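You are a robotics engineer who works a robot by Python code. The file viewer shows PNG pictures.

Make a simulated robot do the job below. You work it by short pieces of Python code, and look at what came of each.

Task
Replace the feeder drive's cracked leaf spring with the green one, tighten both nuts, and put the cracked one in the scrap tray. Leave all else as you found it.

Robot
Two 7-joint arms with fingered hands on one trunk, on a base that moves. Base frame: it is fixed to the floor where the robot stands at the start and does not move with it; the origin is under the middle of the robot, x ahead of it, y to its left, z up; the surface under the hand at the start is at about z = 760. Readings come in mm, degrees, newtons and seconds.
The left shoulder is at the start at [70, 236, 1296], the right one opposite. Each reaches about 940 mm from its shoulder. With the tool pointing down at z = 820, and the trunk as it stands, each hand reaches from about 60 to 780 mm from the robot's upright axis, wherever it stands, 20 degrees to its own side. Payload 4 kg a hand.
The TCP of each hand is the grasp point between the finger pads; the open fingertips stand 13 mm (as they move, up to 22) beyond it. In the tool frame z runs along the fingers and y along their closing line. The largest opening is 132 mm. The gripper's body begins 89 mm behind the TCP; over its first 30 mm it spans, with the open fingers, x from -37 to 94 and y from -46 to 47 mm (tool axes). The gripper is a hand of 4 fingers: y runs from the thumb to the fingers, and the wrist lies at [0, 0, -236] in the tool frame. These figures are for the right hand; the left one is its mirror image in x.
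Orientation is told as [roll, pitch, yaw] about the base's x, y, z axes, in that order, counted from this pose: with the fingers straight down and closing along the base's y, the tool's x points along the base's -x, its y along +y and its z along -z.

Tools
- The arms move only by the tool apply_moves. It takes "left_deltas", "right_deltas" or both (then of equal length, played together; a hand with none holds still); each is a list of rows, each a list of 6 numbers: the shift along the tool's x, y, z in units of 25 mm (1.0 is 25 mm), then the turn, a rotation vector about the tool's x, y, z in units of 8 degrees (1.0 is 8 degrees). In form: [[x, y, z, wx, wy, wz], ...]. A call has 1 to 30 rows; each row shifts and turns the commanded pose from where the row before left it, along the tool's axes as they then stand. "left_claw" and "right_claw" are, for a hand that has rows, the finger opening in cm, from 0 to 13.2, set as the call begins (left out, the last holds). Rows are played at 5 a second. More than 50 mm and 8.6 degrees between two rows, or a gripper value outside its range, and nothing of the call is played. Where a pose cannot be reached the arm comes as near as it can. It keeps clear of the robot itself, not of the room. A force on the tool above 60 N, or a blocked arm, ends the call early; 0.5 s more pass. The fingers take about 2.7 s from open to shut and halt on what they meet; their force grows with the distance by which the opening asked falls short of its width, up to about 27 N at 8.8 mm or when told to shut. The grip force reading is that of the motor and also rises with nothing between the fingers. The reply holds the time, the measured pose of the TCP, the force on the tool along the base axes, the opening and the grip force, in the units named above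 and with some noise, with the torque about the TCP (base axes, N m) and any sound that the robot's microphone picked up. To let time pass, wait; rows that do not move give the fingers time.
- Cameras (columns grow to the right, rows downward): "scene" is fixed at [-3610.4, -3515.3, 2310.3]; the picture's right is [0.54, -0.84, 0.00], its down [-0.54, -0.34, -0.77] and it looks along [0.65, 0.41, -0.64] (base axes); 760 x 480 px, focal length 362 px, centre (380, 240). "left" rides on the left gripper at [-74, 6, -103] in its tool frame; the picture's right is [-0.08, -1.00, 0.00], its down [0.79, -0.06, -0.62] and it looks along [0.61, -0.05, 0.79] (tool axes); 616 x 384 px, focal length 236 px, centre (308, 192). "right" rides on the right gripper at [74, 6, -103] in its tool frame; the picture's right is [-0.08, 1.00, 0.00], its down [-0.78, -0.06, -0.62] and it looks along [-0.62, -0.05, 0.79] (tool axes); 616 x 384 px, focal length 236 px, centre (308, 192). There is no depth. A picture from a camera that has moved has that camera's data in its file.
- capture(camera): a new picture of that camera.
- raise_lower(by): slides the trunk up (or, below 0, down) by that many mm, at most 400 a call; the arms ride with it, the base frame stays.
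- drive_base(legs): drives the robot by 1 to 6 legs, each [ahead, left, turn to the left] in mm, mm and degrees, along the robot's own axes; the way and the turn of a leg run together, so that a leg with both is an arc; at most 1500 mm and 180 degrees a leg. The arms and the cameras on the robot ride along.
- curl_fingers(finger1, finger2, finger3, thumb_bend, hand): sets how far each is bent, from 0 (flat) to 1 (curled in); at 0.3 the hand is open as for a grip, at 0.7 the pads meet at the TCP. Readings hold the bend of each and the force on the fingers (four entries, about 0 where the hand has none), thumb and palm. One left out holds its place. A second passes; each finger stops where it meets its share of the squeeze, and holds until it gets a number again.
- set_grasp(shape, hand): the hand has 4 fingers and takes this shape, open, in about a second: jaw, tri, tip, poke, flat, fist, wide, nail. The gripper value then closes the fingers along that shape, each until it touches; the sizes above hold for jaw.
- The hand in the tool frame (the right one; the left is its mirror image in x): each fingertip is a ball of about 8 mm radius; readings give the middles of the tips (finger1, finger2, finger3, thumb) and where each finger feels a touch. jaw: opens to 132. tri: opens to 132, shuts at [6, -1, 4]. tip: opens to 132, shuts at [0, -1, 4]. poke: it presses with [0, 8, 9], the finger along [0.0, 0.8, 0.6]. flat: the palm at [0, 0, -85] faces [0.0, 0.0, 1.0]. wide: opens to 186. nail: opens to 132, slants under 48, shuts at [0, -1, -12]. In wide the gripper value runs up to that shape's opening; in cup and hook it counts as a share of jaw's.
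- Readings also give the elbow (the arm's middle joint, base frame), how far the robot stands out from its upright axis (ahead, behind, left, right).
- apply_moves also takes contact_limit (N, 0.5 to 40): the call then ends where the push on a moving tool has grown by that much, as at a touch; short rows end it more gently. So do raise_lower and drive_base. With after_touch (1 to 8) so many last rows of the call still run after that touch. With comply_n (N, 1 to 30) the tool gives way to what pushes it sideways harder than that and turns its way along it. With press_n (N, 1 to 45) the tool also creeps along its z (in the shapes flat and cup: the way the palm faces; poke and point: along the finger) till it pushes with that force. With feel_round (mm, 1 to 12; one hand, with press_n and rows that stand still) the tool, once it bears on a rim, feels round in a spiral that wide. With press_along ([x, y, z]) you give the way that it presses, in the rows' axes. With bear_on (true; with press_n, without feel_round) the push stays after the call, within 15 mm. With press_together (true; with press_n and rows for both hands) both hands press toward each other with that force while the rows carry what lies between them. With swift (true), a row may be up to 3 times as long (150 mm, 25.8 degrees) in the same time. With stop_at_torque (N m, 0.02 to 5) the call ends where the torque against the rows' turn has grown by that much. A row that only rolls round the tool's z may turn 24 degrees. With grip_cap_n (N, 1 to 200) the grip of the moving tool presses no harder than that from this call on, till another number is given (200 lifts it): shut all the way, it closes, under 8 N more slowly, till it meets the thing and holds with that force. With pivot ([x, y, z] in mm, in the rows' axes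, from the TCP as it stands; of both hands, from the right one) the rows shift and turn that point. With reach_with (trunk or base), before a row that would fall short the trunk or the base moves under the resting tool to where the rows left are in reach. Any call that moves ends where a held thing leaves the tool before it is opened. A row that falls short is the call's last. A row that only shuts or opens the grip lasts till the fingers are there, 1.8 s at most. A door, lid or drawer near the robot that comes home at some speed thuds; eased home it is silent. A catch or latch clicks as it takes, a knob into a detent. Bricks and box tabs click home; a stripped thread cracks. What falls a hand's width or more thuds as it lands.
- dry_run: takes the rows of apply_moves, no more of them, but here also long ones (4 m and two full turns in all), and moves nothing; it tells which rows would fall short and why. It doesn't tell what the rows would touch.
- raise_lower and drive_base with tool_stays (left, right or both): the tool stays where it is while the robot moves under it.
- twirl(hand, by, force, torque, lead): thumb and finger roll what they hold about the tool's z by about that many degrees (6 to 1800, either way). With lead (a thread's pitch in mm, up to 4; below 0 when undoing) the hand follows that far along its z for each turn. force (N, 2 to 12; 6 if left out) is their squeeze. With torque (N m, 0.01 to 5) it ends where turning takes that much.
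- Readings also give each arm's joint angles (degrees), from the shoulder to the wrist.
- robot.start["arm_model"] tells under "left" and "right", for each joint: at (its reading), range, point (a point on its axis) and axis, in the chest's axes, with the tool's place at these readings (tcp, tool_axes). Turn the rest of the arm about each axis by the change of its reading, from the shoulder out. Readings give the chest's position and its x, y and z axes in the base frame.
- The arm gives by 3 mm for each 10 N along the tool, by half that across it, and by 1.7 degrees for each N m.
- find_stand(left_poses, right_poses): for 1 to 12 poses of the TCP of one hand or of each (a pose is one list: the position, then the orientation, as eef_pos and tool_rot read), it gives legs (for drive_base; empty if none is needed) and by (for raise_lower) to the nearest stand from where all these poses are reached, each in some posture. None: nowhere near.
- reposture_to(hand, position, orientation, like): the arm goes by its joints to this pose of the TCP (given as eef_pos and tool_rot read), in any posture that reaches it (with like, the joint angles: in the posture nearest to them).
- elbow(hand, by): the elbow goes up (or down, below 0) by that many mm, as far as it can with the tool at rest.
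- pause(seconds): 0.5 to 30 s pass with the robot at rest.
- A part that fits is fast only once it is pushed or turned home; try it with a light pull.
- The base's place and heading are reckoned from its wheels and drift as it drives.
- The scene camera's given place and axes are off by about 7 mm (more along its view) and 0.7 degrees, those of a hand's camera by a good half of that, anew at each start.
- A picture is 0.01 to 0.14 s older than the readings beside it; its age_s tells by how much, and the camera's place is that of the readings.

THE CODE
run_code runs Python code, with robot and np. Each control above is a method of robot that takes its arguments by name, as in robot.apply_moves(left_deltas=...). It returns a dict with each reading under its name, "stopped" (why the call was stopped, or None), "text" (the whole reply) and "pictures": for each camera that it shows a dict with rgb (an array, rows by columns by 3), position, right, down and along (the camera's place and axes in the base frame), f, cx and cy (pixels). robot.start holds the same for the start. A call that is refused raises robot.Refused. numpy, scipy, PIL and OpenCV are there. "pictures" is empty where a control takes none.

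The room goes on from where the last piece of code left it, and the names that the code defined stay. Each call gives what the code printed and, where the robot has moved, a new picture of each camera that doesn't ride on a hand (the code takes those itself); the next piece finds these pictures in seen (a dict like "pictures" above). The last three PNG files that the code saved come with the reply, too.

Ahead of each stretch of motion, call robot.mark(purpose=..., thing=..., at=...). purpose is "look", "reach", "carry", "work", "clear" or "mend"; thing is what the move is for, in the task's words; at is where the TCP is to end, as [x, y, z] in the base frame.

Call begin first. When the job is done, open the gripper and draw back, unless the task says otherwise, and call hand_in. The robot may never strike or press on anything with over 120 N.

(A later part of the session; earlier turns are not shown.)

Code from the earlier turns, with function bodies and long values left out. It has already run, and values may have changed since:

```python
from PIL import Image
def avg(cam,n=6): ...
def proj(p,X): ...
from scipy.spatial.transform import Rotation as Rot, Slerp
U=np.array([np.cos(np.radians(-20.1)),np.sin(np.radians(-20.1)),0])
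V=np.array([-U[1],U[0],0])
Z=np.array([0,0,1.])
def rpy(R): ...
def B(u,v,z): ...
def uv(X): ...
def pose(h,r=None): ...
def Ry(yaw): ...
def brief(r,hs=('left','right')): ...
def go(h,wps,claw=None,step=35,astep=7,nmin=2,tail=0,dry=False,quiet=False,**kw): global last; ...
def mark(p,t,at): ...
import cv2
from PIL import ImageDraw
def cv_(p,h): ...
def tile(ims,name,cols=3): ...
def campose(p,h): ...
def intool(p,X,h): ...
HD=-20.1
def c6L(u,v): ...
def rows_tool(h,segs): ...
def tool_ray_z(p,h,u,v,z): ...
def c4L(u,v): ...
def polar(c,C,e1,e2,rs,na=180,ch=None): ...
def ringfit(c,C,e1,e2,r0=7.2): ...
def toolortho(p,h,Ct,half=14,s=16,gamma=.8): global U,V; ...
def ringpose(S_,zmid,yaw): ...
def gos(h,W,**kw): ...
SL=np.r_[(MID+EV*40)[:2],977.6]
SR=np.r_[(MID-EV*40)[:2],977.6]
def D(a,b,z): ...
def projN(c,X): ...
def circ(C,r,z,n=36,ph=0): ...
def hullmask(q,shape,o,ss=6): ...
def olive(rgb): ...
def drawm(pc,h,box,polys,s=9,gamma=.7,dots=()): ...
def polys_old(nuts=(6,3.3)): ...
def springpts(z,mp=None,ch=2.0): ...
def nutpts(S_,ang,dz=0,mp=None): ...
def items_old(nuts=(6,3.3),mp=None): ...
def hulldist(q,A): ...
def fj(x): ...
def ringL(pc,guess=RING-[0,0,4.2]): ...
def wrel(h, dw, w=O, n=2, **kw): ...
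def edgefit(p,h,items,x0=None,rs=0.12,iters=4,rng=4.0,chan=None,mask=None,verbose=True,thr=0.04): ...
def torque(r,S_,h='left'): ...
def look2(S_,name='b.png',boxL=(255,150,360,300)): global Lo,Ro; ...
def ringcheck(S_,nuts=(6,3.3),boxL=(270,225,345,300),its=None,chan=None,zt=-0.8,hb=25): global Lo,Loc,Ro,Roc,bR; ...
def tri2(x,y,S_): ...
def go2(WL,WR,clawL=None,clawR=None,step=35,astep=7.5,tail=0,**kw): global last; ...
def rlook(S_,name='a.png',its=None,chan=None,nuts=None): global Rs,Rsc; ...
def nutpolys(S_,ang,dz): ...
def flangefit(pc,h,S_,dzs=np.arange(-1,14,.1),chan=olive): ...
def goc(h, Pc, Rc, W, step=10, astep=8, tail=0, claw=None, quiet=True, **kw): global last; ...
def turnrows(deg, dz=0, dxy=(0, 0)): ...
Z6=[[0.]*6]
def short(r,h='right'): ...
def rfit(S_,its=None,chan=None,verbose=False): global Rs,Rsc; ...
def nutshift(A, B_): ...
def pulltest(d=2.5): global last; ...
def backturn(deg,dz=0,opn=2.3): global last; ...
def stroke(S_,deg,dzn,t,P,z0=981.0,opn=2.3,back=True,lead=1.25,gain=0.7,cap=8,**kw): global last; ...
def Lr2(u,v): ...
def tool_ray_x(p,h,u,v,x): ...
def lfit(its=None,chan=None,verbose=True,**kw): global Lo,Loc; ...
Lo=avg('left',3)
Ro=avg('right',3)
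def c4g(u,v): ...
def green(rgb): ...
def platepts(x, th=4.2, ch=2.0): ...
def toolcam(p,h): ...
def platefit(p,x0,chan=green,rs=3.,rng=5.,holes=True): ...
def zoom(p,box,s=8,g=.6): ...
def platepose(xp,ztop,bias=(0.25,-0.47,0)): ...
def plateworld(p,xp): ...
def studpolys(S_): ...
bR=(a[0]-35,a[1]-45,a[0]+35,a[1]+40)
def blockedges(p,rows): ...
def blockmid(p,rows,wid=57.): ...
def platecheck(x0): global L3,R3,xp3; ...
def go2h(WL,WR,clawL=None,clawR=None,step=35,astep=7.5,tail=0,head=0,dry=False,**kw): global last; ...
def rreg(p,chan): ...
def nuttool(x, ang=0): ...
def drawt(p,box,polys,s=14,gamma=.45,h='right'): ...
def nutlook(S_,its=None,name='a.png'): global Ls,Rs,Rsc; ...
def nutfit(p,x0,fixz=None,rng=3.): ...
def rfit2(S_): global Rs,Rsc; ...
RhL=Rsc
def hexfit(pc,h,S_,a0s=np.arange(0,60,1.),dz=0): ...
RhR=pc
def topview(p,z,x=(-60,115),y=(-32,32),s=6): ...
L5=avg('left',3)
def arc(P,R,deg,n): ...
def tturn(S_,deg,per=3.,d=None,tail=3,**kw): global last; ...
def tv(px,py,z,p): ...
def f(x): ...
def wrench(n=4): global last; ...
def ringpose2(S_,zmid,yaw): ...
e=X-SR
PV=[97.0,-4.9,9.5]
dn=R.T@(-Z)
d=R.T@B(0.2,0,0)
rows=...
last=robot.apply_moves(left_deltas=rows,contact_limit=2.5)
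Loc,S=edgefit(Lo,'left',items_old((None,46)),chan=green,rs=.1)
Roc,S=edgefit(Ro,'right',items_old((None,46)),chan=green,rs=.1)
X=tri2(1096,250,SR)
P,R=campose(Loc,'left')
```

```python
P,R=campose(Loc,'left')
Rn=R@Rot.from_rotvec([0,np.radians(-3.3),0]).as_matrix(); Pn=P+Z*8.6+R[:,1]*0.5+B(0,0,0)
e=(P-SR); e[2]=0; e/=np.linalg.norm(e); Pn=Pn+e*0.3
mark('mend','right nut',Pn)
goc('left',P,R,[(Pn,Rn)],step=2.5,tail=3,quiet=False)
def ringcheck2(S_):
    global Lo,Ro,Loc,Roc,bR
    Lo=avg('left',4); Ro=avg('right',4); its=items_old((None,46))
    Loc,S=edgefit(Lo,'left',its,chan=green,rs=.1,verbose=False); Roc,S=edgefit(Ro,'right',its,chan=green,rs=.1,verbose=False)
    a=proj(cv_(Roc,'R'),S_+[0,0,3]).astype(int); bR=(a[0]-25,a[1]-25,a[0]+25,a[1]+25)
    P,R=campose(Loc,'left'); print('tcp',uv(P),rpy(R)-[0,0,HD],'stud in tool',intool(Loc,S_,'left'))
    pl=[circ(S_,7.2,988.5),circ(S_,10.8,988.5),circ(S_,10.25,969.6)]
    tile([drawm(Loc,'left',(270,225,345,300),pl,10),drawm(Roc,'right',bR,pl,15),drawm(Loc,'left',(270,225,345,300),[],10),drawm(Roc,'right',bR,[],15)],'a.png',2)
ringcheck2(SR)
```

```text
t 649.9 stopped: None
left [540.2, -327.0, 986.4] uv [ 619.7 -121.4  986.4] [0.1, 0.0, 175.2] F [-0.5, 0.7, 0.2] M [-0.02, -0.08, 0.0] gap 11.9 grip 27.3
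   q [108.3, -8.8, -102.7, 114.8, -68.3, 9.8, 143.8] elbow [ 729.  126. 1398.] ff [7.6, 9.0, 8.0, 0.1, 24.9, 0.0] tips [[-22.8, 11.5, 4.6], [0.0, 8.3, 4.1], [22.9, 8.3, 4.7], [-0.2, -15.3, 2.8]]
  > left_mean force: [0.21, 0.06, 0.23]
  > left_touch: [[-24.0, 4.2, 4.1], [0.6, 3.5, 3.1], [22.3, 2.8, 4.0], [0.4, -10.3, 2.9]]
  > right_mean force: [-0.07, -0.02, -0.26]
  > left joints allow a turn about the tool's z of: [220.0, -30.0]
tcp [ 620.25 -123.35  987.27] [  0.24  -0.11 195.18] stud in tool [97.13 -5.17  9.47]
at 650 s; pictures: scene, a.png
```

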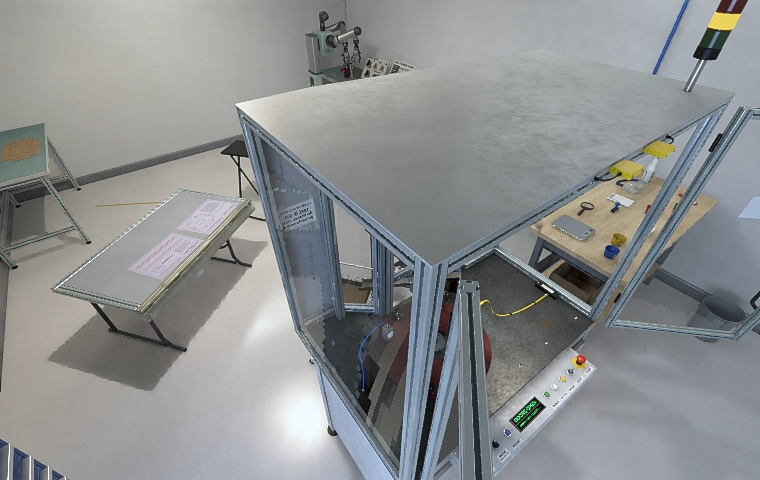

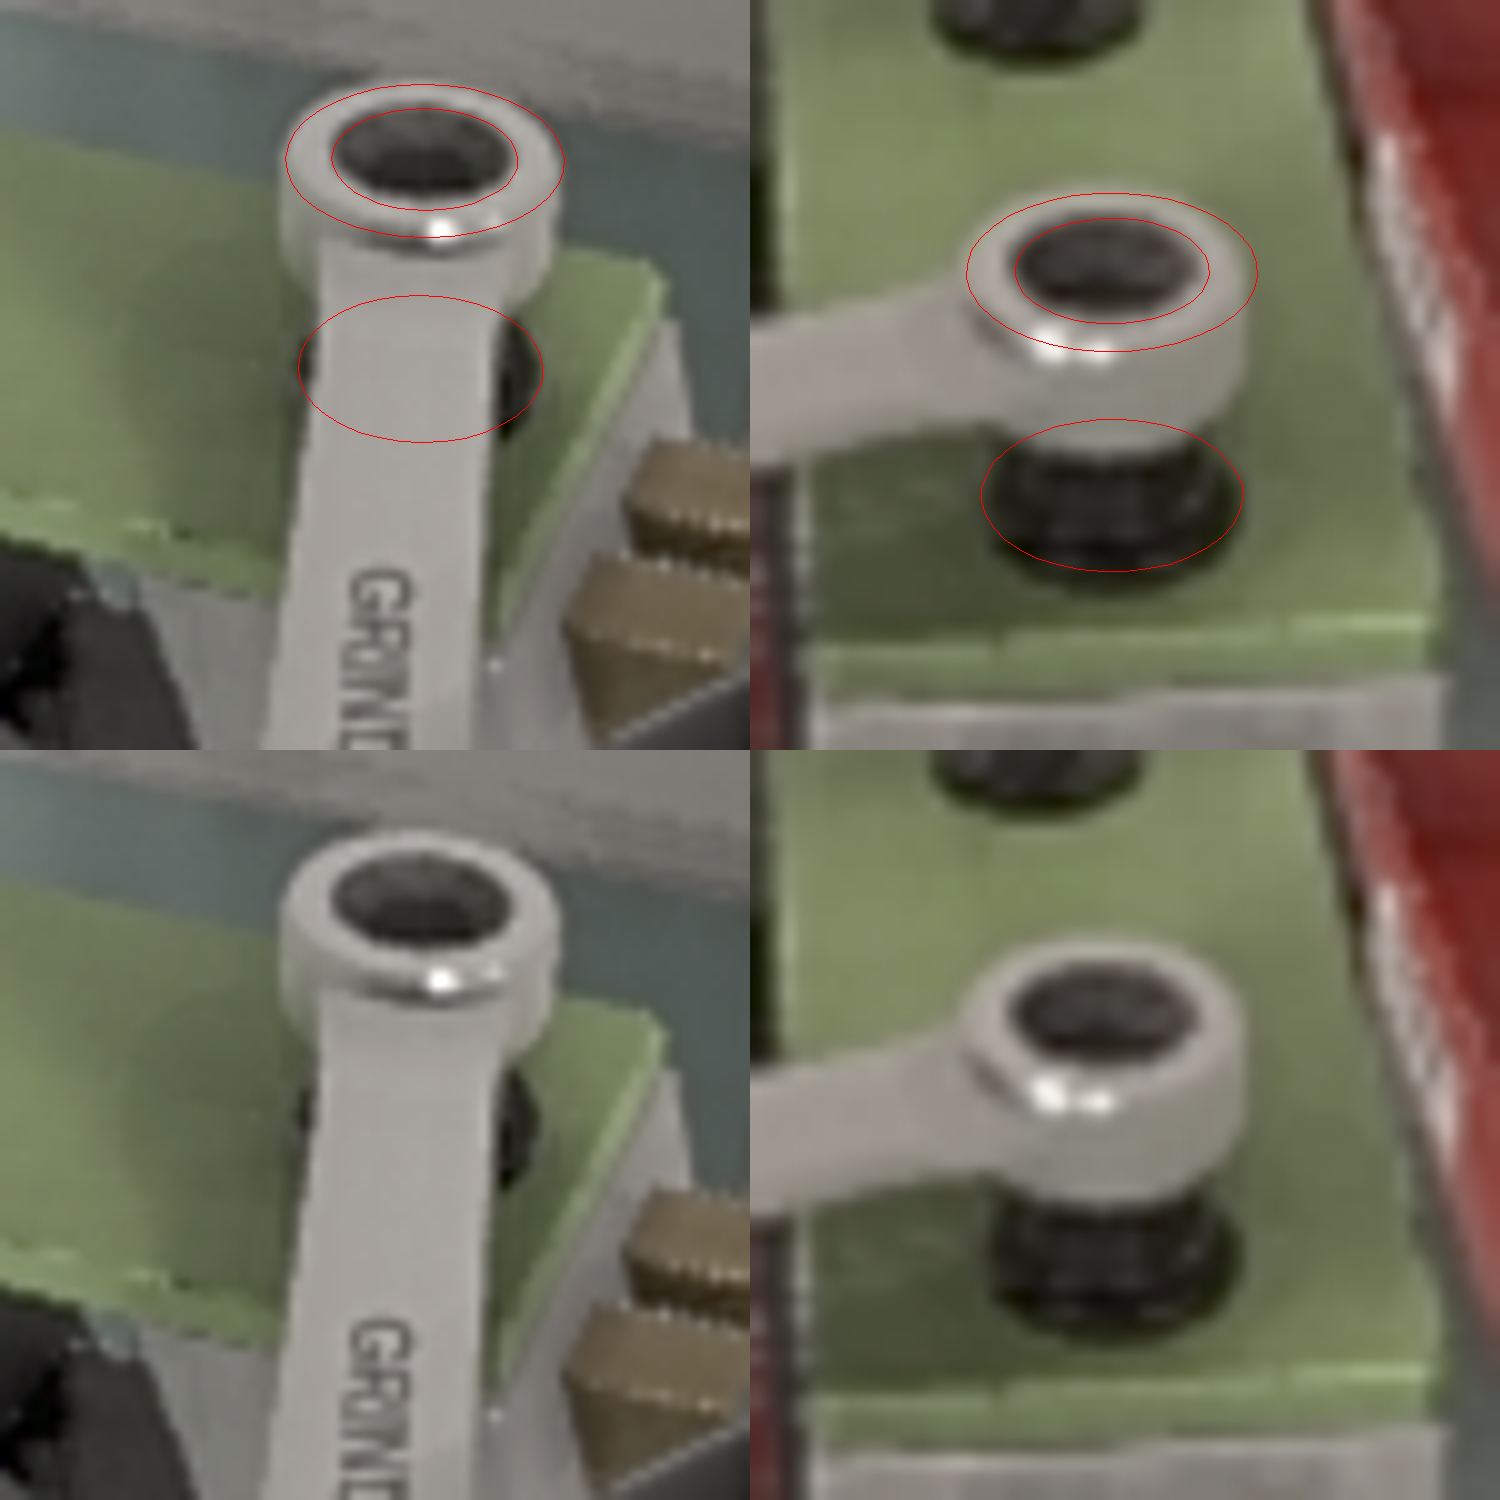

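```python
P,R=campose(Loc,'left'); d=R.T@B(0.7,-0.3,0)
PV=[97.0,-5.3,4.0]
last=robot.apply_moves(left_deltas=[[float(x) for x in np.r_[d/2/25,0,0,0]]]*2+Z6*3); brief(last,('left',))
ringcheck2(SR)
```

```text
t 651.1 stopped: None
left [539.5, -326.5, 987.8] uv [ 618.8 -121.2  987.8] [0.1, 0.0, 175.2] F [-0.1, 0.0, 0.3] M [0.0, -0.04, 0.04] gap 11.9 grip 27.1
   q [108.4, -8.7, -102.6, 114.8, -68.3, 9.9, 143.7] elbow [ 729.  126. 1398.] ff [7.7, 8.9, 8.0, 0.1, 24.6, 0.1] tips [[-22.8, 11.5, 4.6], [0.0, 8.3, 4.1], [22.9, 8.3, 4.7], [-0.2, -15.3, 2.8]]
  > left_mean force: [-0.17, 0.07, 0.08]
  > left_touch: [[-24.9, 5.5, 4.3], [0.1, 3.7, 4.3], [23.1, 3.3, 3.3], [0.5, -9.5, 2.5]]
  > right_mean force: [-0.14, -0.25, 0.17]
  > left joints allow a turn about the tool's z of: [220.0, -30.0]
tcp [ 620.79 -123.13  987.45] [  0.24  -0.05 195.19] stud in tool [96.55 -5.09  9.74]
at 651 s; pictures: scene, a.png
```

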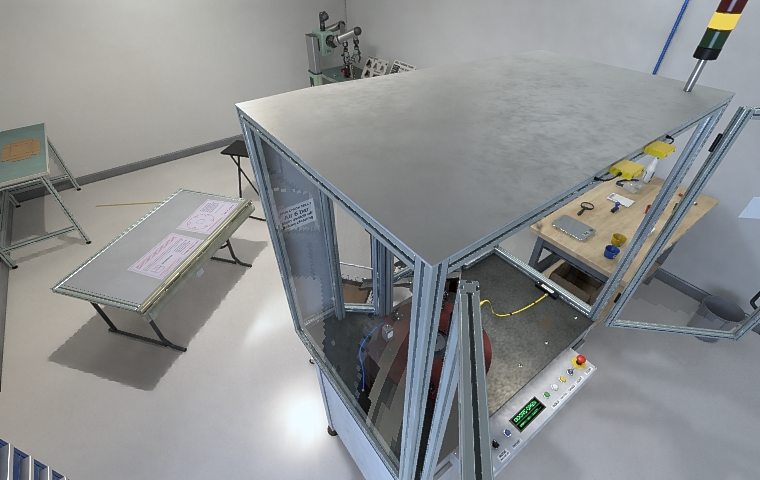

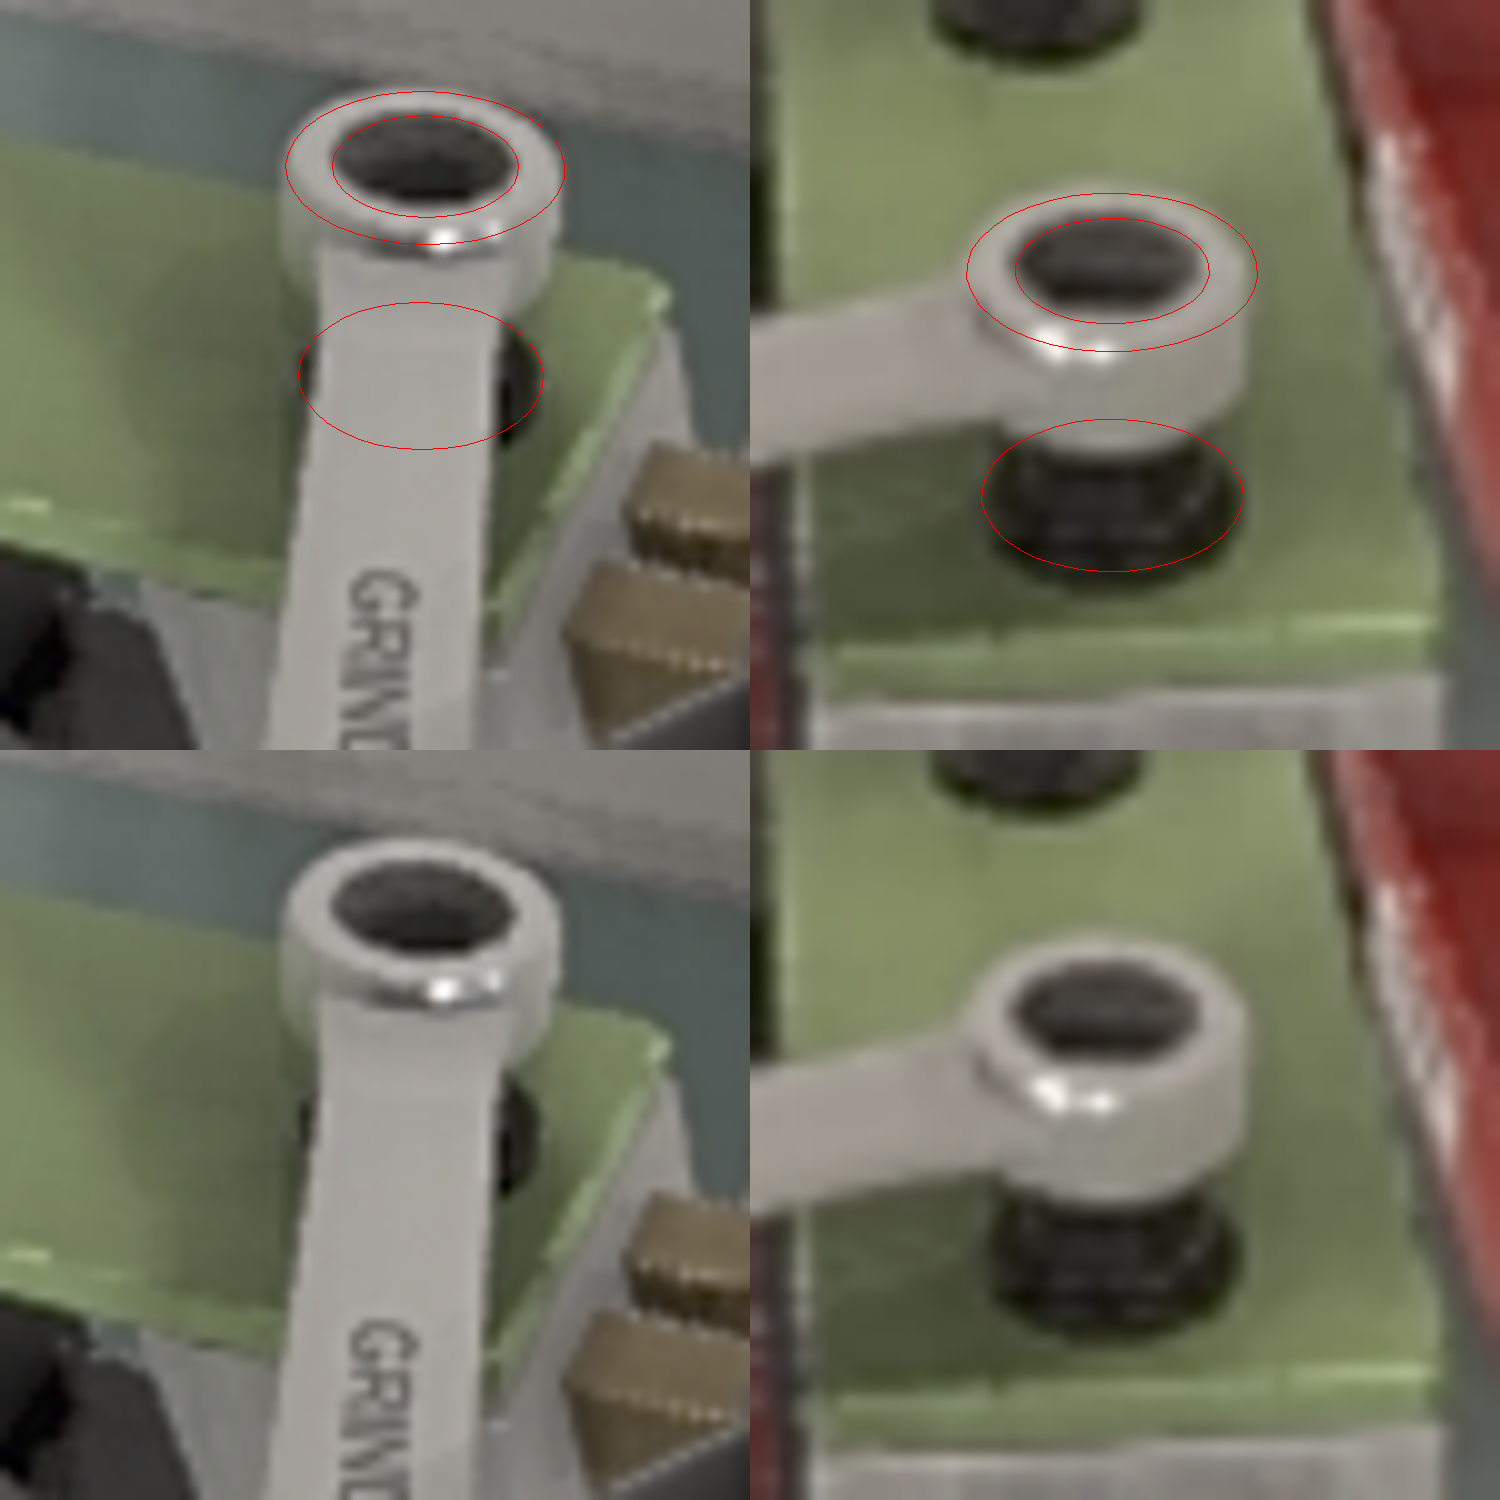

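```python
P,R=campose(Loc,'left'); d=R.T@B(0.5,-0.2,-0.8)
last=robot.apply_moves(left_deltas=[[float(x) for x in np.r_[d/3/25,0,0,0.8/8]]]*3+Z6*3,pivot=PV); brief(last,('left',))
ringcheck2(SR)
```

```text
t 652.4 stopped: None
left [540.3, -324.4, 986.4] uv [ 618.9 -119.   986.4] [0.1, -0.1, 173.0] F [-0.9, 0.7, -0.5] M [0.01, -0.07, -0.01] gap 11.9 grip 27.1
   q [108.4, -8.4, -102.8, 115.4, -68.1, 9.7, 141.8] elbow [ 728.  125. 1399.] ff [7.7, 8.7, 8.6, 0.0, 24.8, 0.0] tips [[-22.8, 11.5, 4.6], [0.0, 8.3, 4.1], [22.9, 8.3, 4.7], [-0.2, -15.3, 2.8]]
  > left_mean force: [0.45, -0.01, 0.1]
  > left_touch: [[-23.9, 4.6, 3.8], [0.2, 4.7, 3.9], [23.0, 2.3, 3.7], [0.8, -10.3, 3.0]]
  > right_mean force: [-0.04, 0.15, -0.18]
  > left joints allow a turn about the tool's z of: [220.0, -30.0]
tcp [ 619.94 -120.36  986.95] [  0.33  -0.1  193.04] stud in tool [96.5  -5.83  9.16]
at 652 s; pictures: scene, a.png
```

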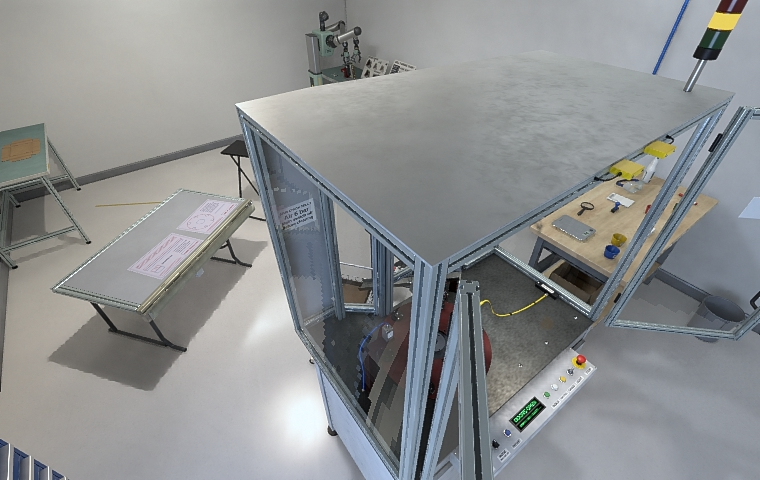

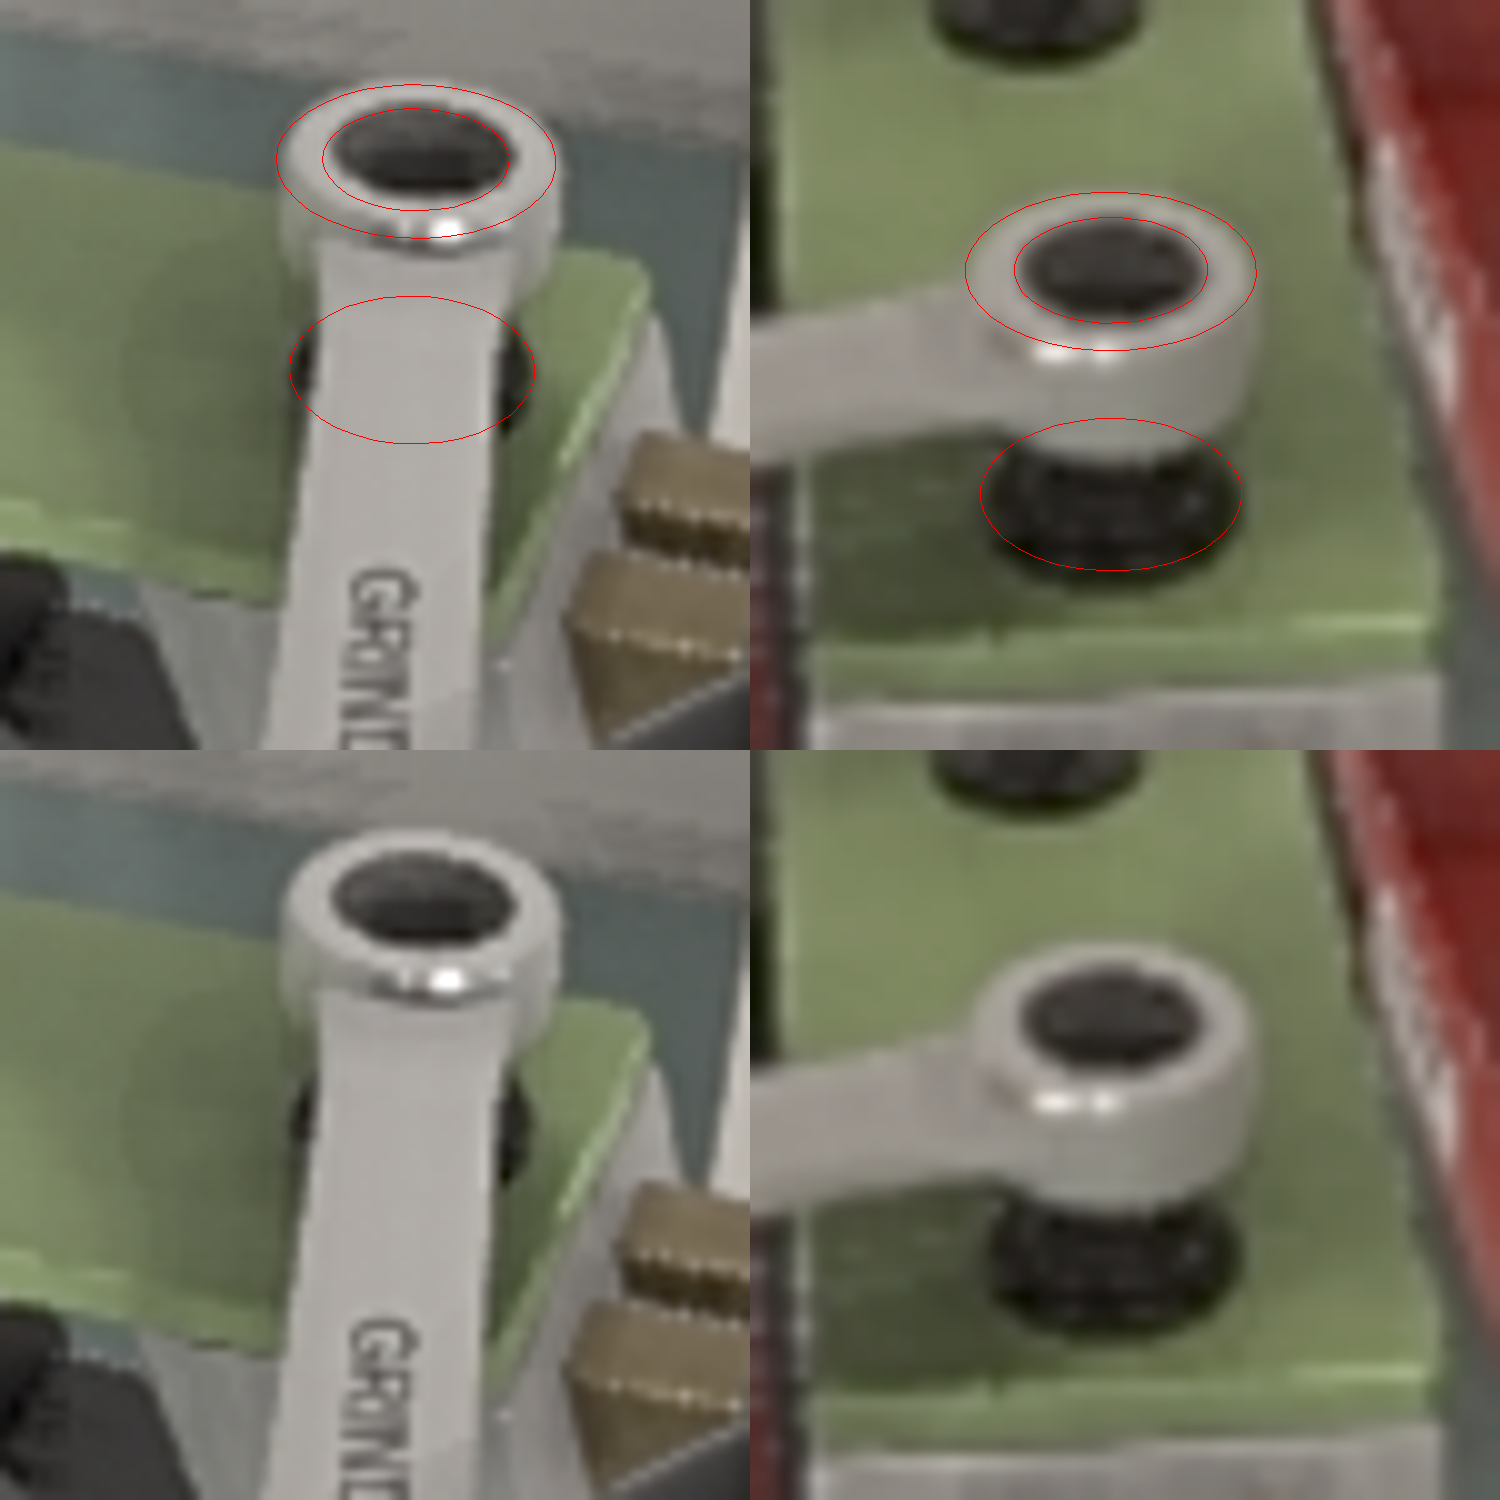

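```python
def nutortho(pc,h,S_,z,s=26,half=12):
    c=cv_(pc,h[0].upper()); a=np.arange(-half,half,1/s); Vv,Uu=np.meshgrid(-a,-a)
    X=np.array([S_[0],S_[1],z])+Uu.ravel()[:,None]*U+Vv.ravel()[:,None]*V
    q=projN(c,X).astype(np.float32)-.5
    im=cv2.remap(pc['rgb'],q[:,0].reshape(Uu.shape),q[:,1].reshape(Uu.shape),cv2.INTER_CUBIC).astype(float)
    return Image.fromarray(np.clip(255*(im/255)**.5*1.5-40,0,255).astype(np.uint8))
def hexdraw(im,ang,dx=0,dy=0,r=7.3,s=26,half=12):
    im=im.copy(); d=ImageDraw.Draw(im); t=np.radians(ang+np.arange(7)*60); d.line([((half-dy-r*np.sin(x))*s,(half-dx-r*np.cos(x))*s) for x in t],fill=(255,0,0)); return im
a=nutortho(RhR,'right',SR,979); b=nutortho(RhL,'right',SL,979)
tile([a,hexdraw(a,46,-1.2,0.3),b,hexdraw(b,58.3,0.3,0.3)],'a.png',2)
```

```text
at 652 s; pictures: a.png
```

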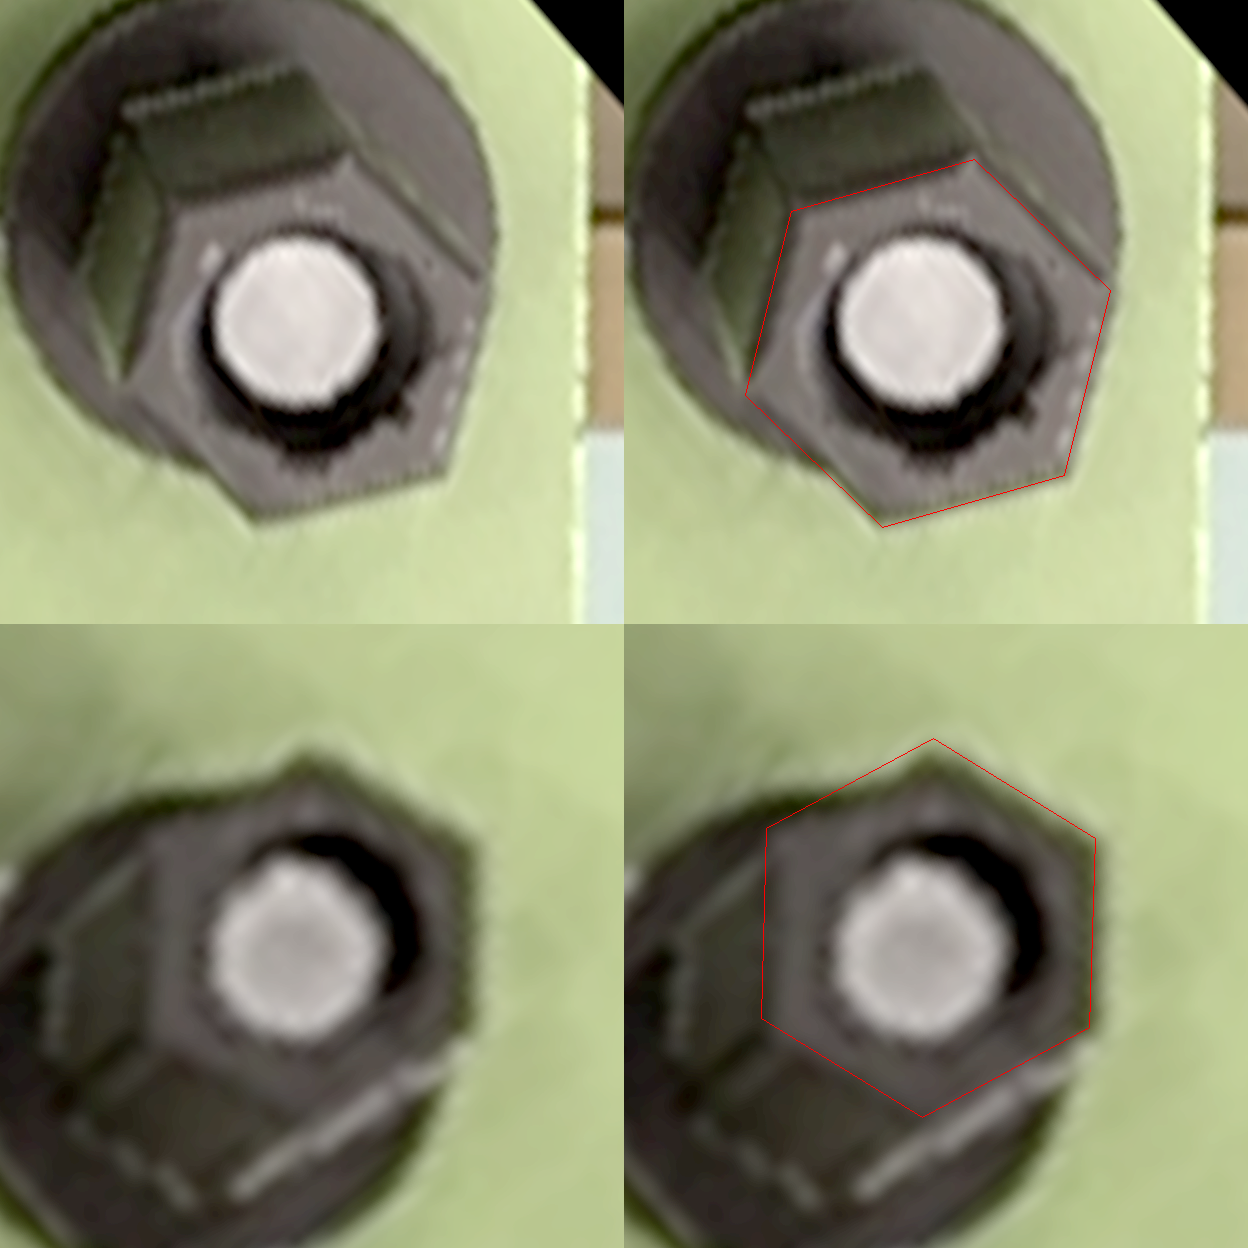

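```python
PV=[96.8,-5.5,8.0]
last=robot.apply_moves(left_deltas=[[0,0,0,-2.6/3/8,0,-1.6/3/8]]*3+Z6*3,pivot=PV); brief(last,('left',))
ringcheck2(SR)
```

```text
t 653.7 stopped: None
left [541.8, -326.7, 986.6] uv [ 621.1 -120.6  986.6] [2.7, -0.5, 174.4] F [0.0, 0.9, 0.1] M [0.02, -0.08, 0.02] gap 11.9 grip 27.0
   q [107.9, -6.7, -102.6, 117.1, -67.1, 7.1, 143.3] elbow [ 732.  136. 1397.] ff [7.8, 8.7, 8.5, 0.0, 25.0, 0.1] tips [[-23.5, 10.1, 4.7], [0.0, 8.3, 4.1], [22.9, 8.3, 4.7], [-0.2, -15.3, 2.8]]
  > left_mean force: [-0.27, -0.38, 0.28]
  > left_touch: [[-23.9, 4.6, 4.5], [0.4, 3.7, 4.5], [22.9, 2.5, 2.9], [0.3, -10.8, 3.2]]
  > right_mean force: [0.45, 0.19, -0.04]
  > left joints allow a turn about the tool's z of: [240.0, -30.0]
tcp [ 621.59 -122.39  987.54] [  2.76  -0.24 194.44] stud in tool [95.54 -6.25  9.24]
at 654 s; pictures: scene, a.png
```

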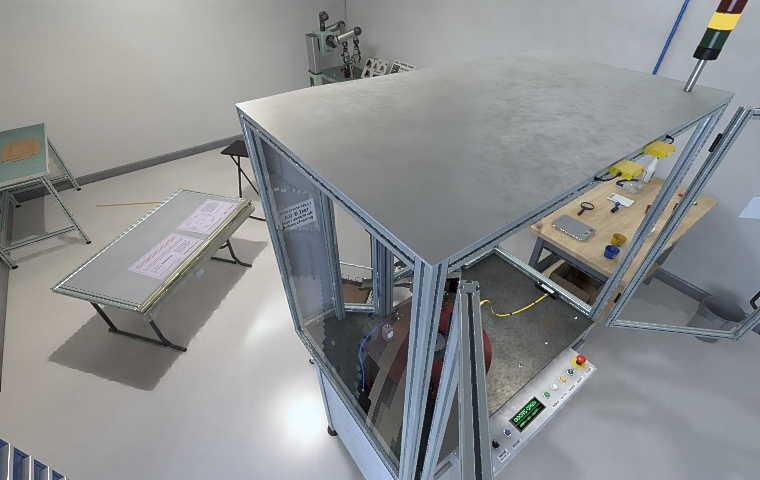

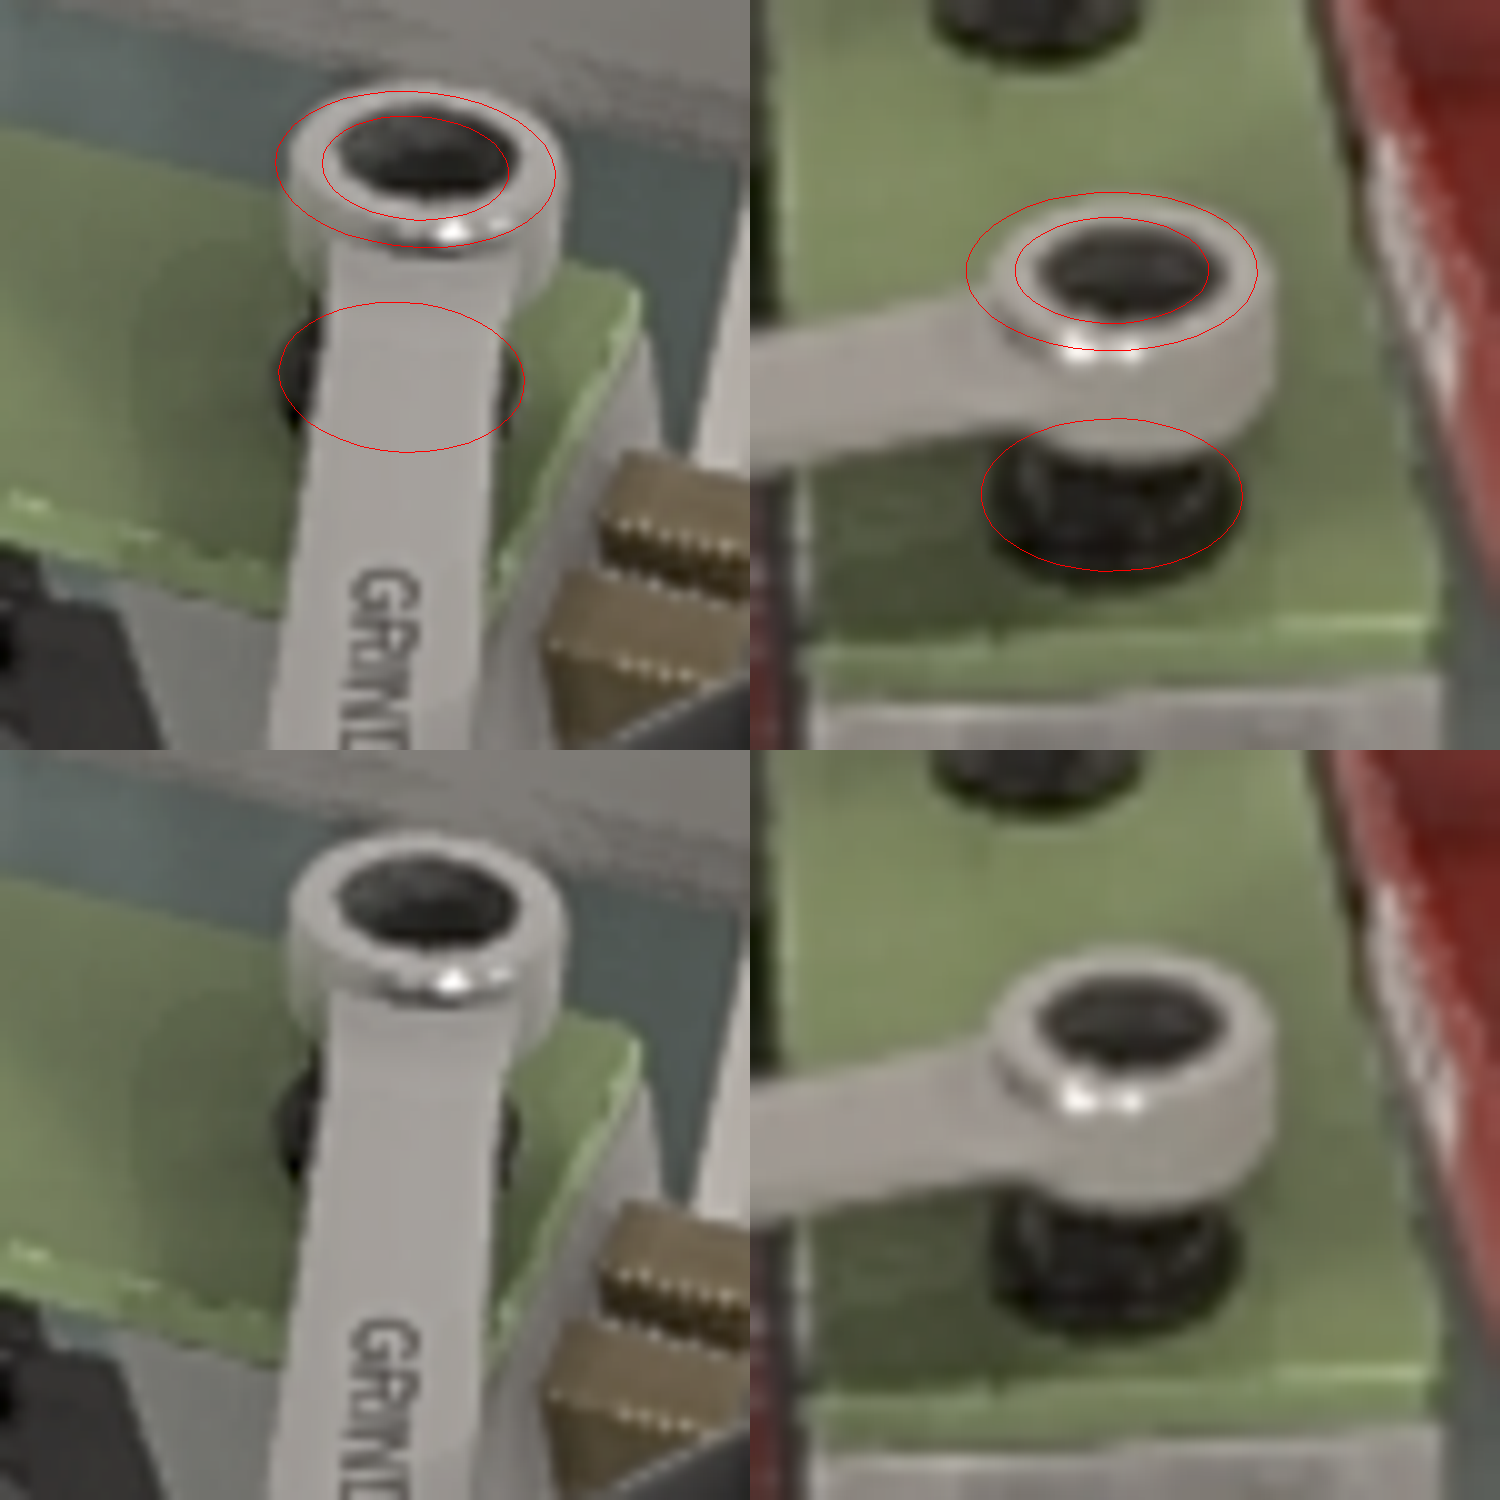

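```python
P,R=campose(Loc,'left'); d=R.T@B(-1.4,1.2,-0.4)
last=robot.apply_moves(left_deltas=[[float(x) for x in np.r_[d/5/25,0,0,0]]]*5+Z6*3); brief(last,('left',))
ringcheck2(SR)
```

```text
t 655.4 stopped: None
left [539.8, -325.0, 986.5] uv [ 618.6 -119.7  986.5] [2.8, -0.4, 174.4] F [1.0, 0.6, -0.3] M [-0.01, -0.12, -0.04] gap 12.0 grip 26.8
   q [107.8, -6.6, -102.5, 117.5, -67.1, 6.9, 143.7] elbow [ 732.  136. 1397.] ff [7.5, 8.7, 9.0, 0.0, 24.9, 0.0] tips [[-23.5, 10.1, 4.7], [0.0, 8.3, 4.1], [22.9, 8.3, 4.7], [-0.2, -15.3, 2.8]]
  > left_mean force: [0.68, -0.34, -0.27]
  > left_touch: [[-23.6, 4.6, 4.2], [-0.1, 4.7, 3.6], [23.6, 4.1, 4.5], [0.1, -9.8, 2.7]]
  > right_mean force: [-0.17, 0.03, 0.0]
  > left joints allow a turn about the tool's z of: [250.0, -30.0]
tcp [ 620.12 -120.89  987.04] [  2.79  -0.2  194.36] stud in tool [96.58 -4.56  8.88]
at 655 s; pictures: scene, a.png
```

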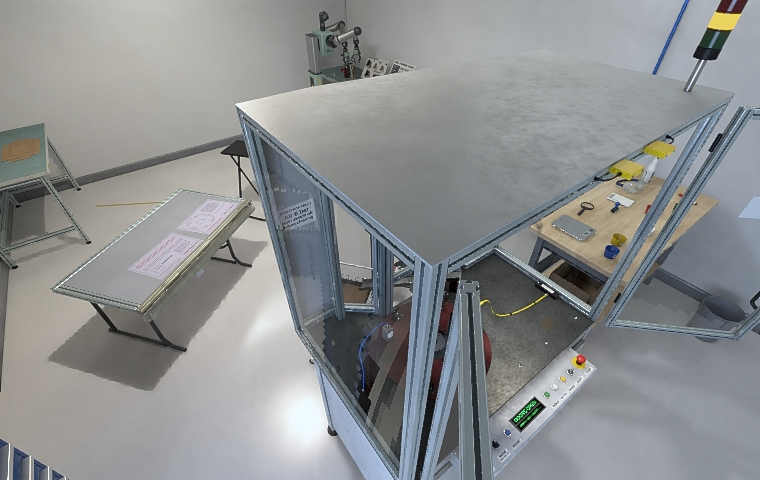

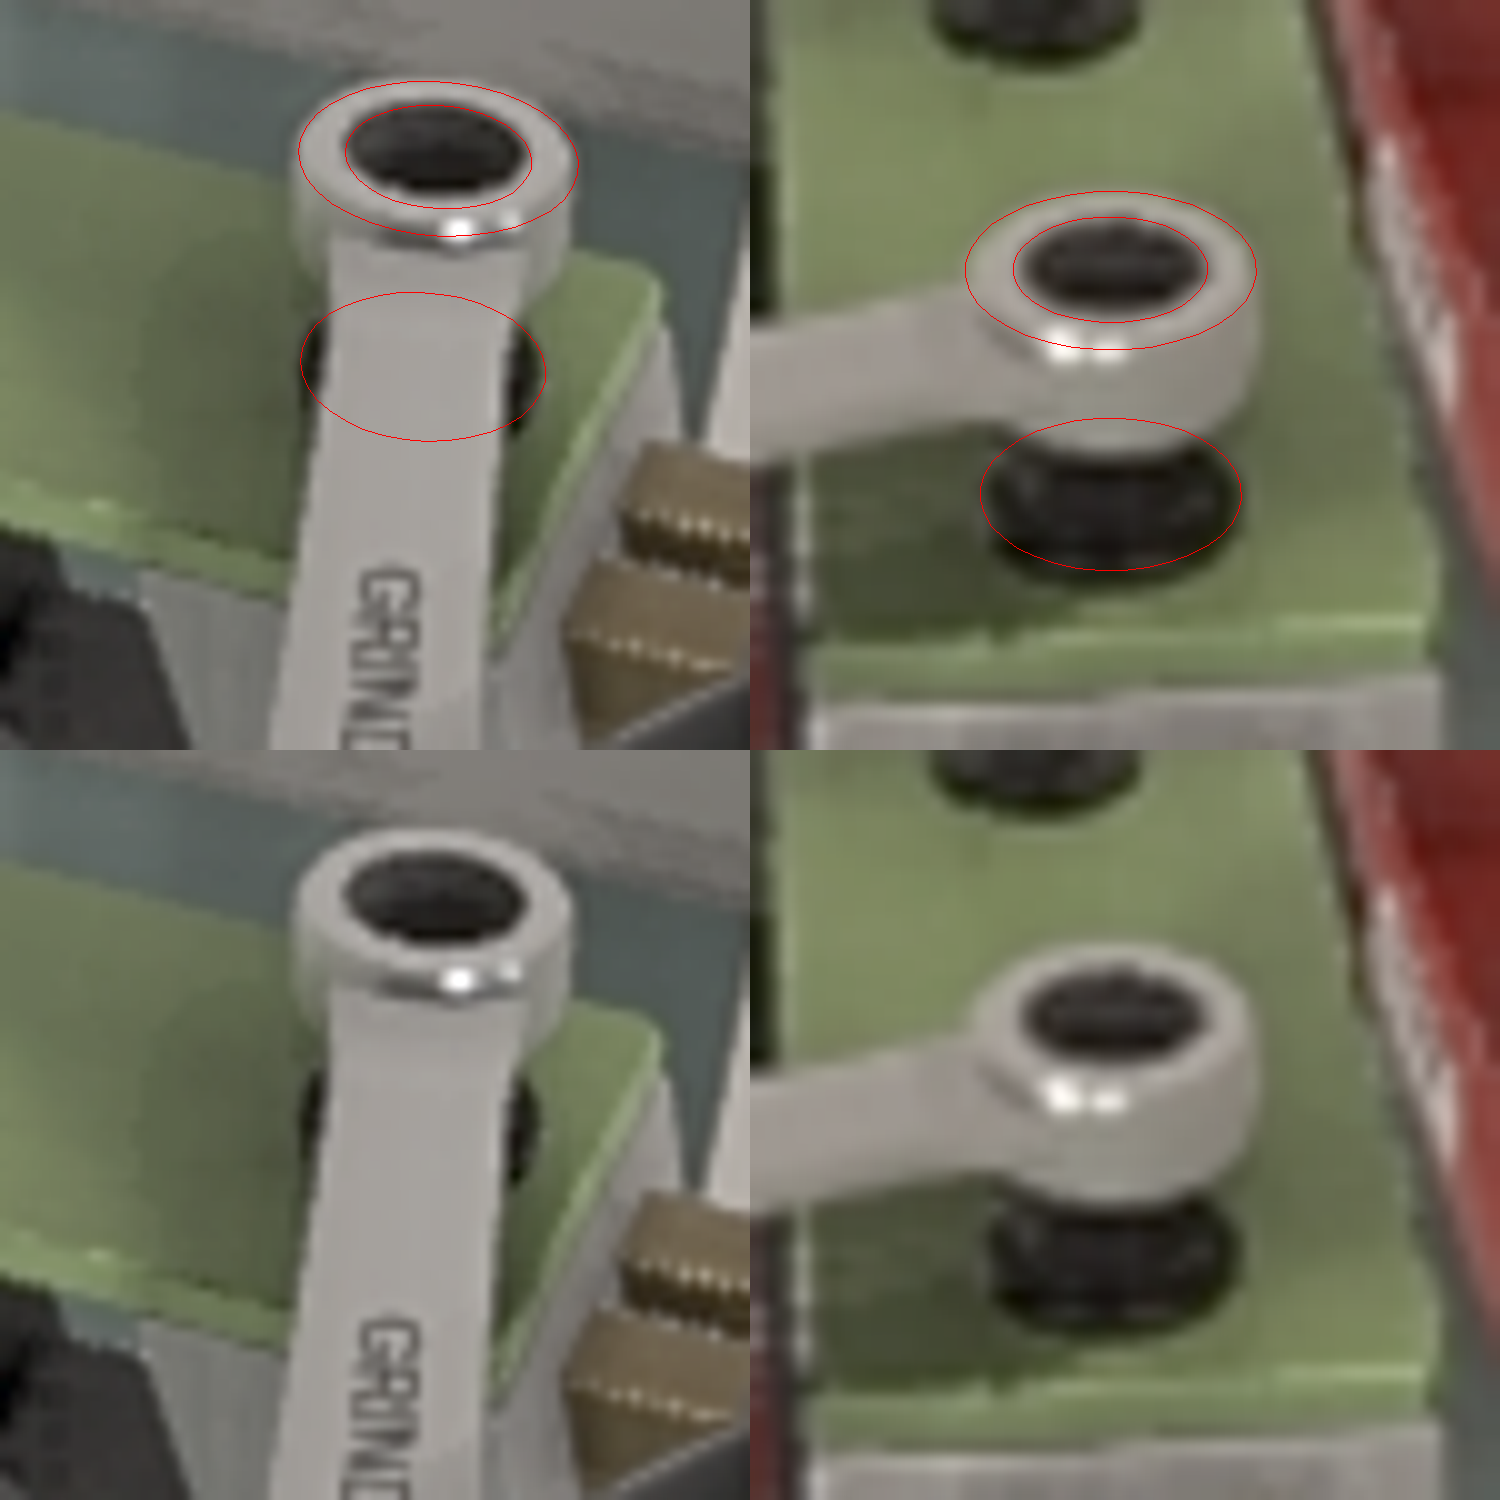

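```python
P,R=pose('left'); Pc,Rc=campose(Loc,'left'); ringT=np.array([96.6,-4.7,5.3])
def lpose(yaw,ztop,pitch=2.5,roll=-2.6):
    R=Ry(yaw)@Rot.from_rotvec([0,np.radians(pitch),0]).as_matrix()@Rot.from_rotvec([np.radians(roll),0,0]).as_matrix()
    off=P-Pc   # reading minus camera-registered pose
    return np.array([SR[0],SR[1],ztop])-R@ringT+off,R
print(uv(P-Pc), robot.start['arm_model']['left'].keys() if isinstance(robot.start['arm_model']['left'],dict) else '')
am=robot.start['arm_model']['left']; print(str(am)[:900])
WL=[lpose(196,992,1.0),lpose(210,993),lpose(225.1,991)]
PR,RR=pose('right'); WR=[(PR-V*45,RR),(PR-V*85,RR)]
go2h(WL,WR,dry=True,astep=5)
go('left',WL+[lpose(225.1,979)],dry=True,astep=5)
```

```text
[-1.51  1.19 -0.54] dict_keys(['at', 'range', 'point', 'axis', 'slides', 'tcp', 'tool_axes'])
{'at': [130.61, 7.52, -119.02, 101.87, -59.2, 34.72, -86.48], 'range': [[-66.0, 170.0], [-23.0, 147.0], [-147.0, 147.0], [2.0, 144.0], [-84.0, 84.0], [-115.0, 115.0], [-172.0, 172.0]], 'point': [[66.1, 164.1, 0.2], [66.1, 237.4, 0.1], [144.3, 251.1, 67.6], [339.5, 255.9, 215.9], [432.6, 9.0, 116.7], [477.5, 6.1, 52.4], [477.8, 6.0, -2.6]], 'axis': [[0.0, -1.0, 0.0015], [-0.6532, 0.0011, 0.7572], [-0.7507, -0.1318, -0.6474], [0.5232, 0.4799, -0.7043], [-0.8176, 0.0494, -0.5737], [0.0613, 0.9981, -0.0014], [-0.0049, 0.0017, 1.0]], 'slides': [False, False, False, False, False, False, False], 'tcp': [478.7, 5.7, -183.9], 'tool_axes': [[-1.0, -0.0001, -0.0049], [-0.0001, 1.0, -0.0017], [0.0049, -0.0017, -1.0]]}
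NOT RUN 9 every row is in reach
left fingertips at the last pose, as now bent (base frame): [[534.0, -395.0, 986.0], [554.0, -384.0, 988.0], [575.0, -374.0, 989.0], [544.0, -361.0, 988.0]]
right fingertips at the last pose, as now bent (base frame): [[430.0, -550.0, 1039.0], [509.0, -555.0, 1023.0], [447.0, -507.0, 1039.0], [563.0, -576.0, 1024.0]]
9 every row is in reach
left fingertips at the last pose, as now bent (base frame): [[534.0, -395.0, 974.0], [554.0, -384.0, 976.0], [575.0, -374.0, 977.0], [544.0, -361.0, 976.0]]
at 655 s; pictures: scene
```

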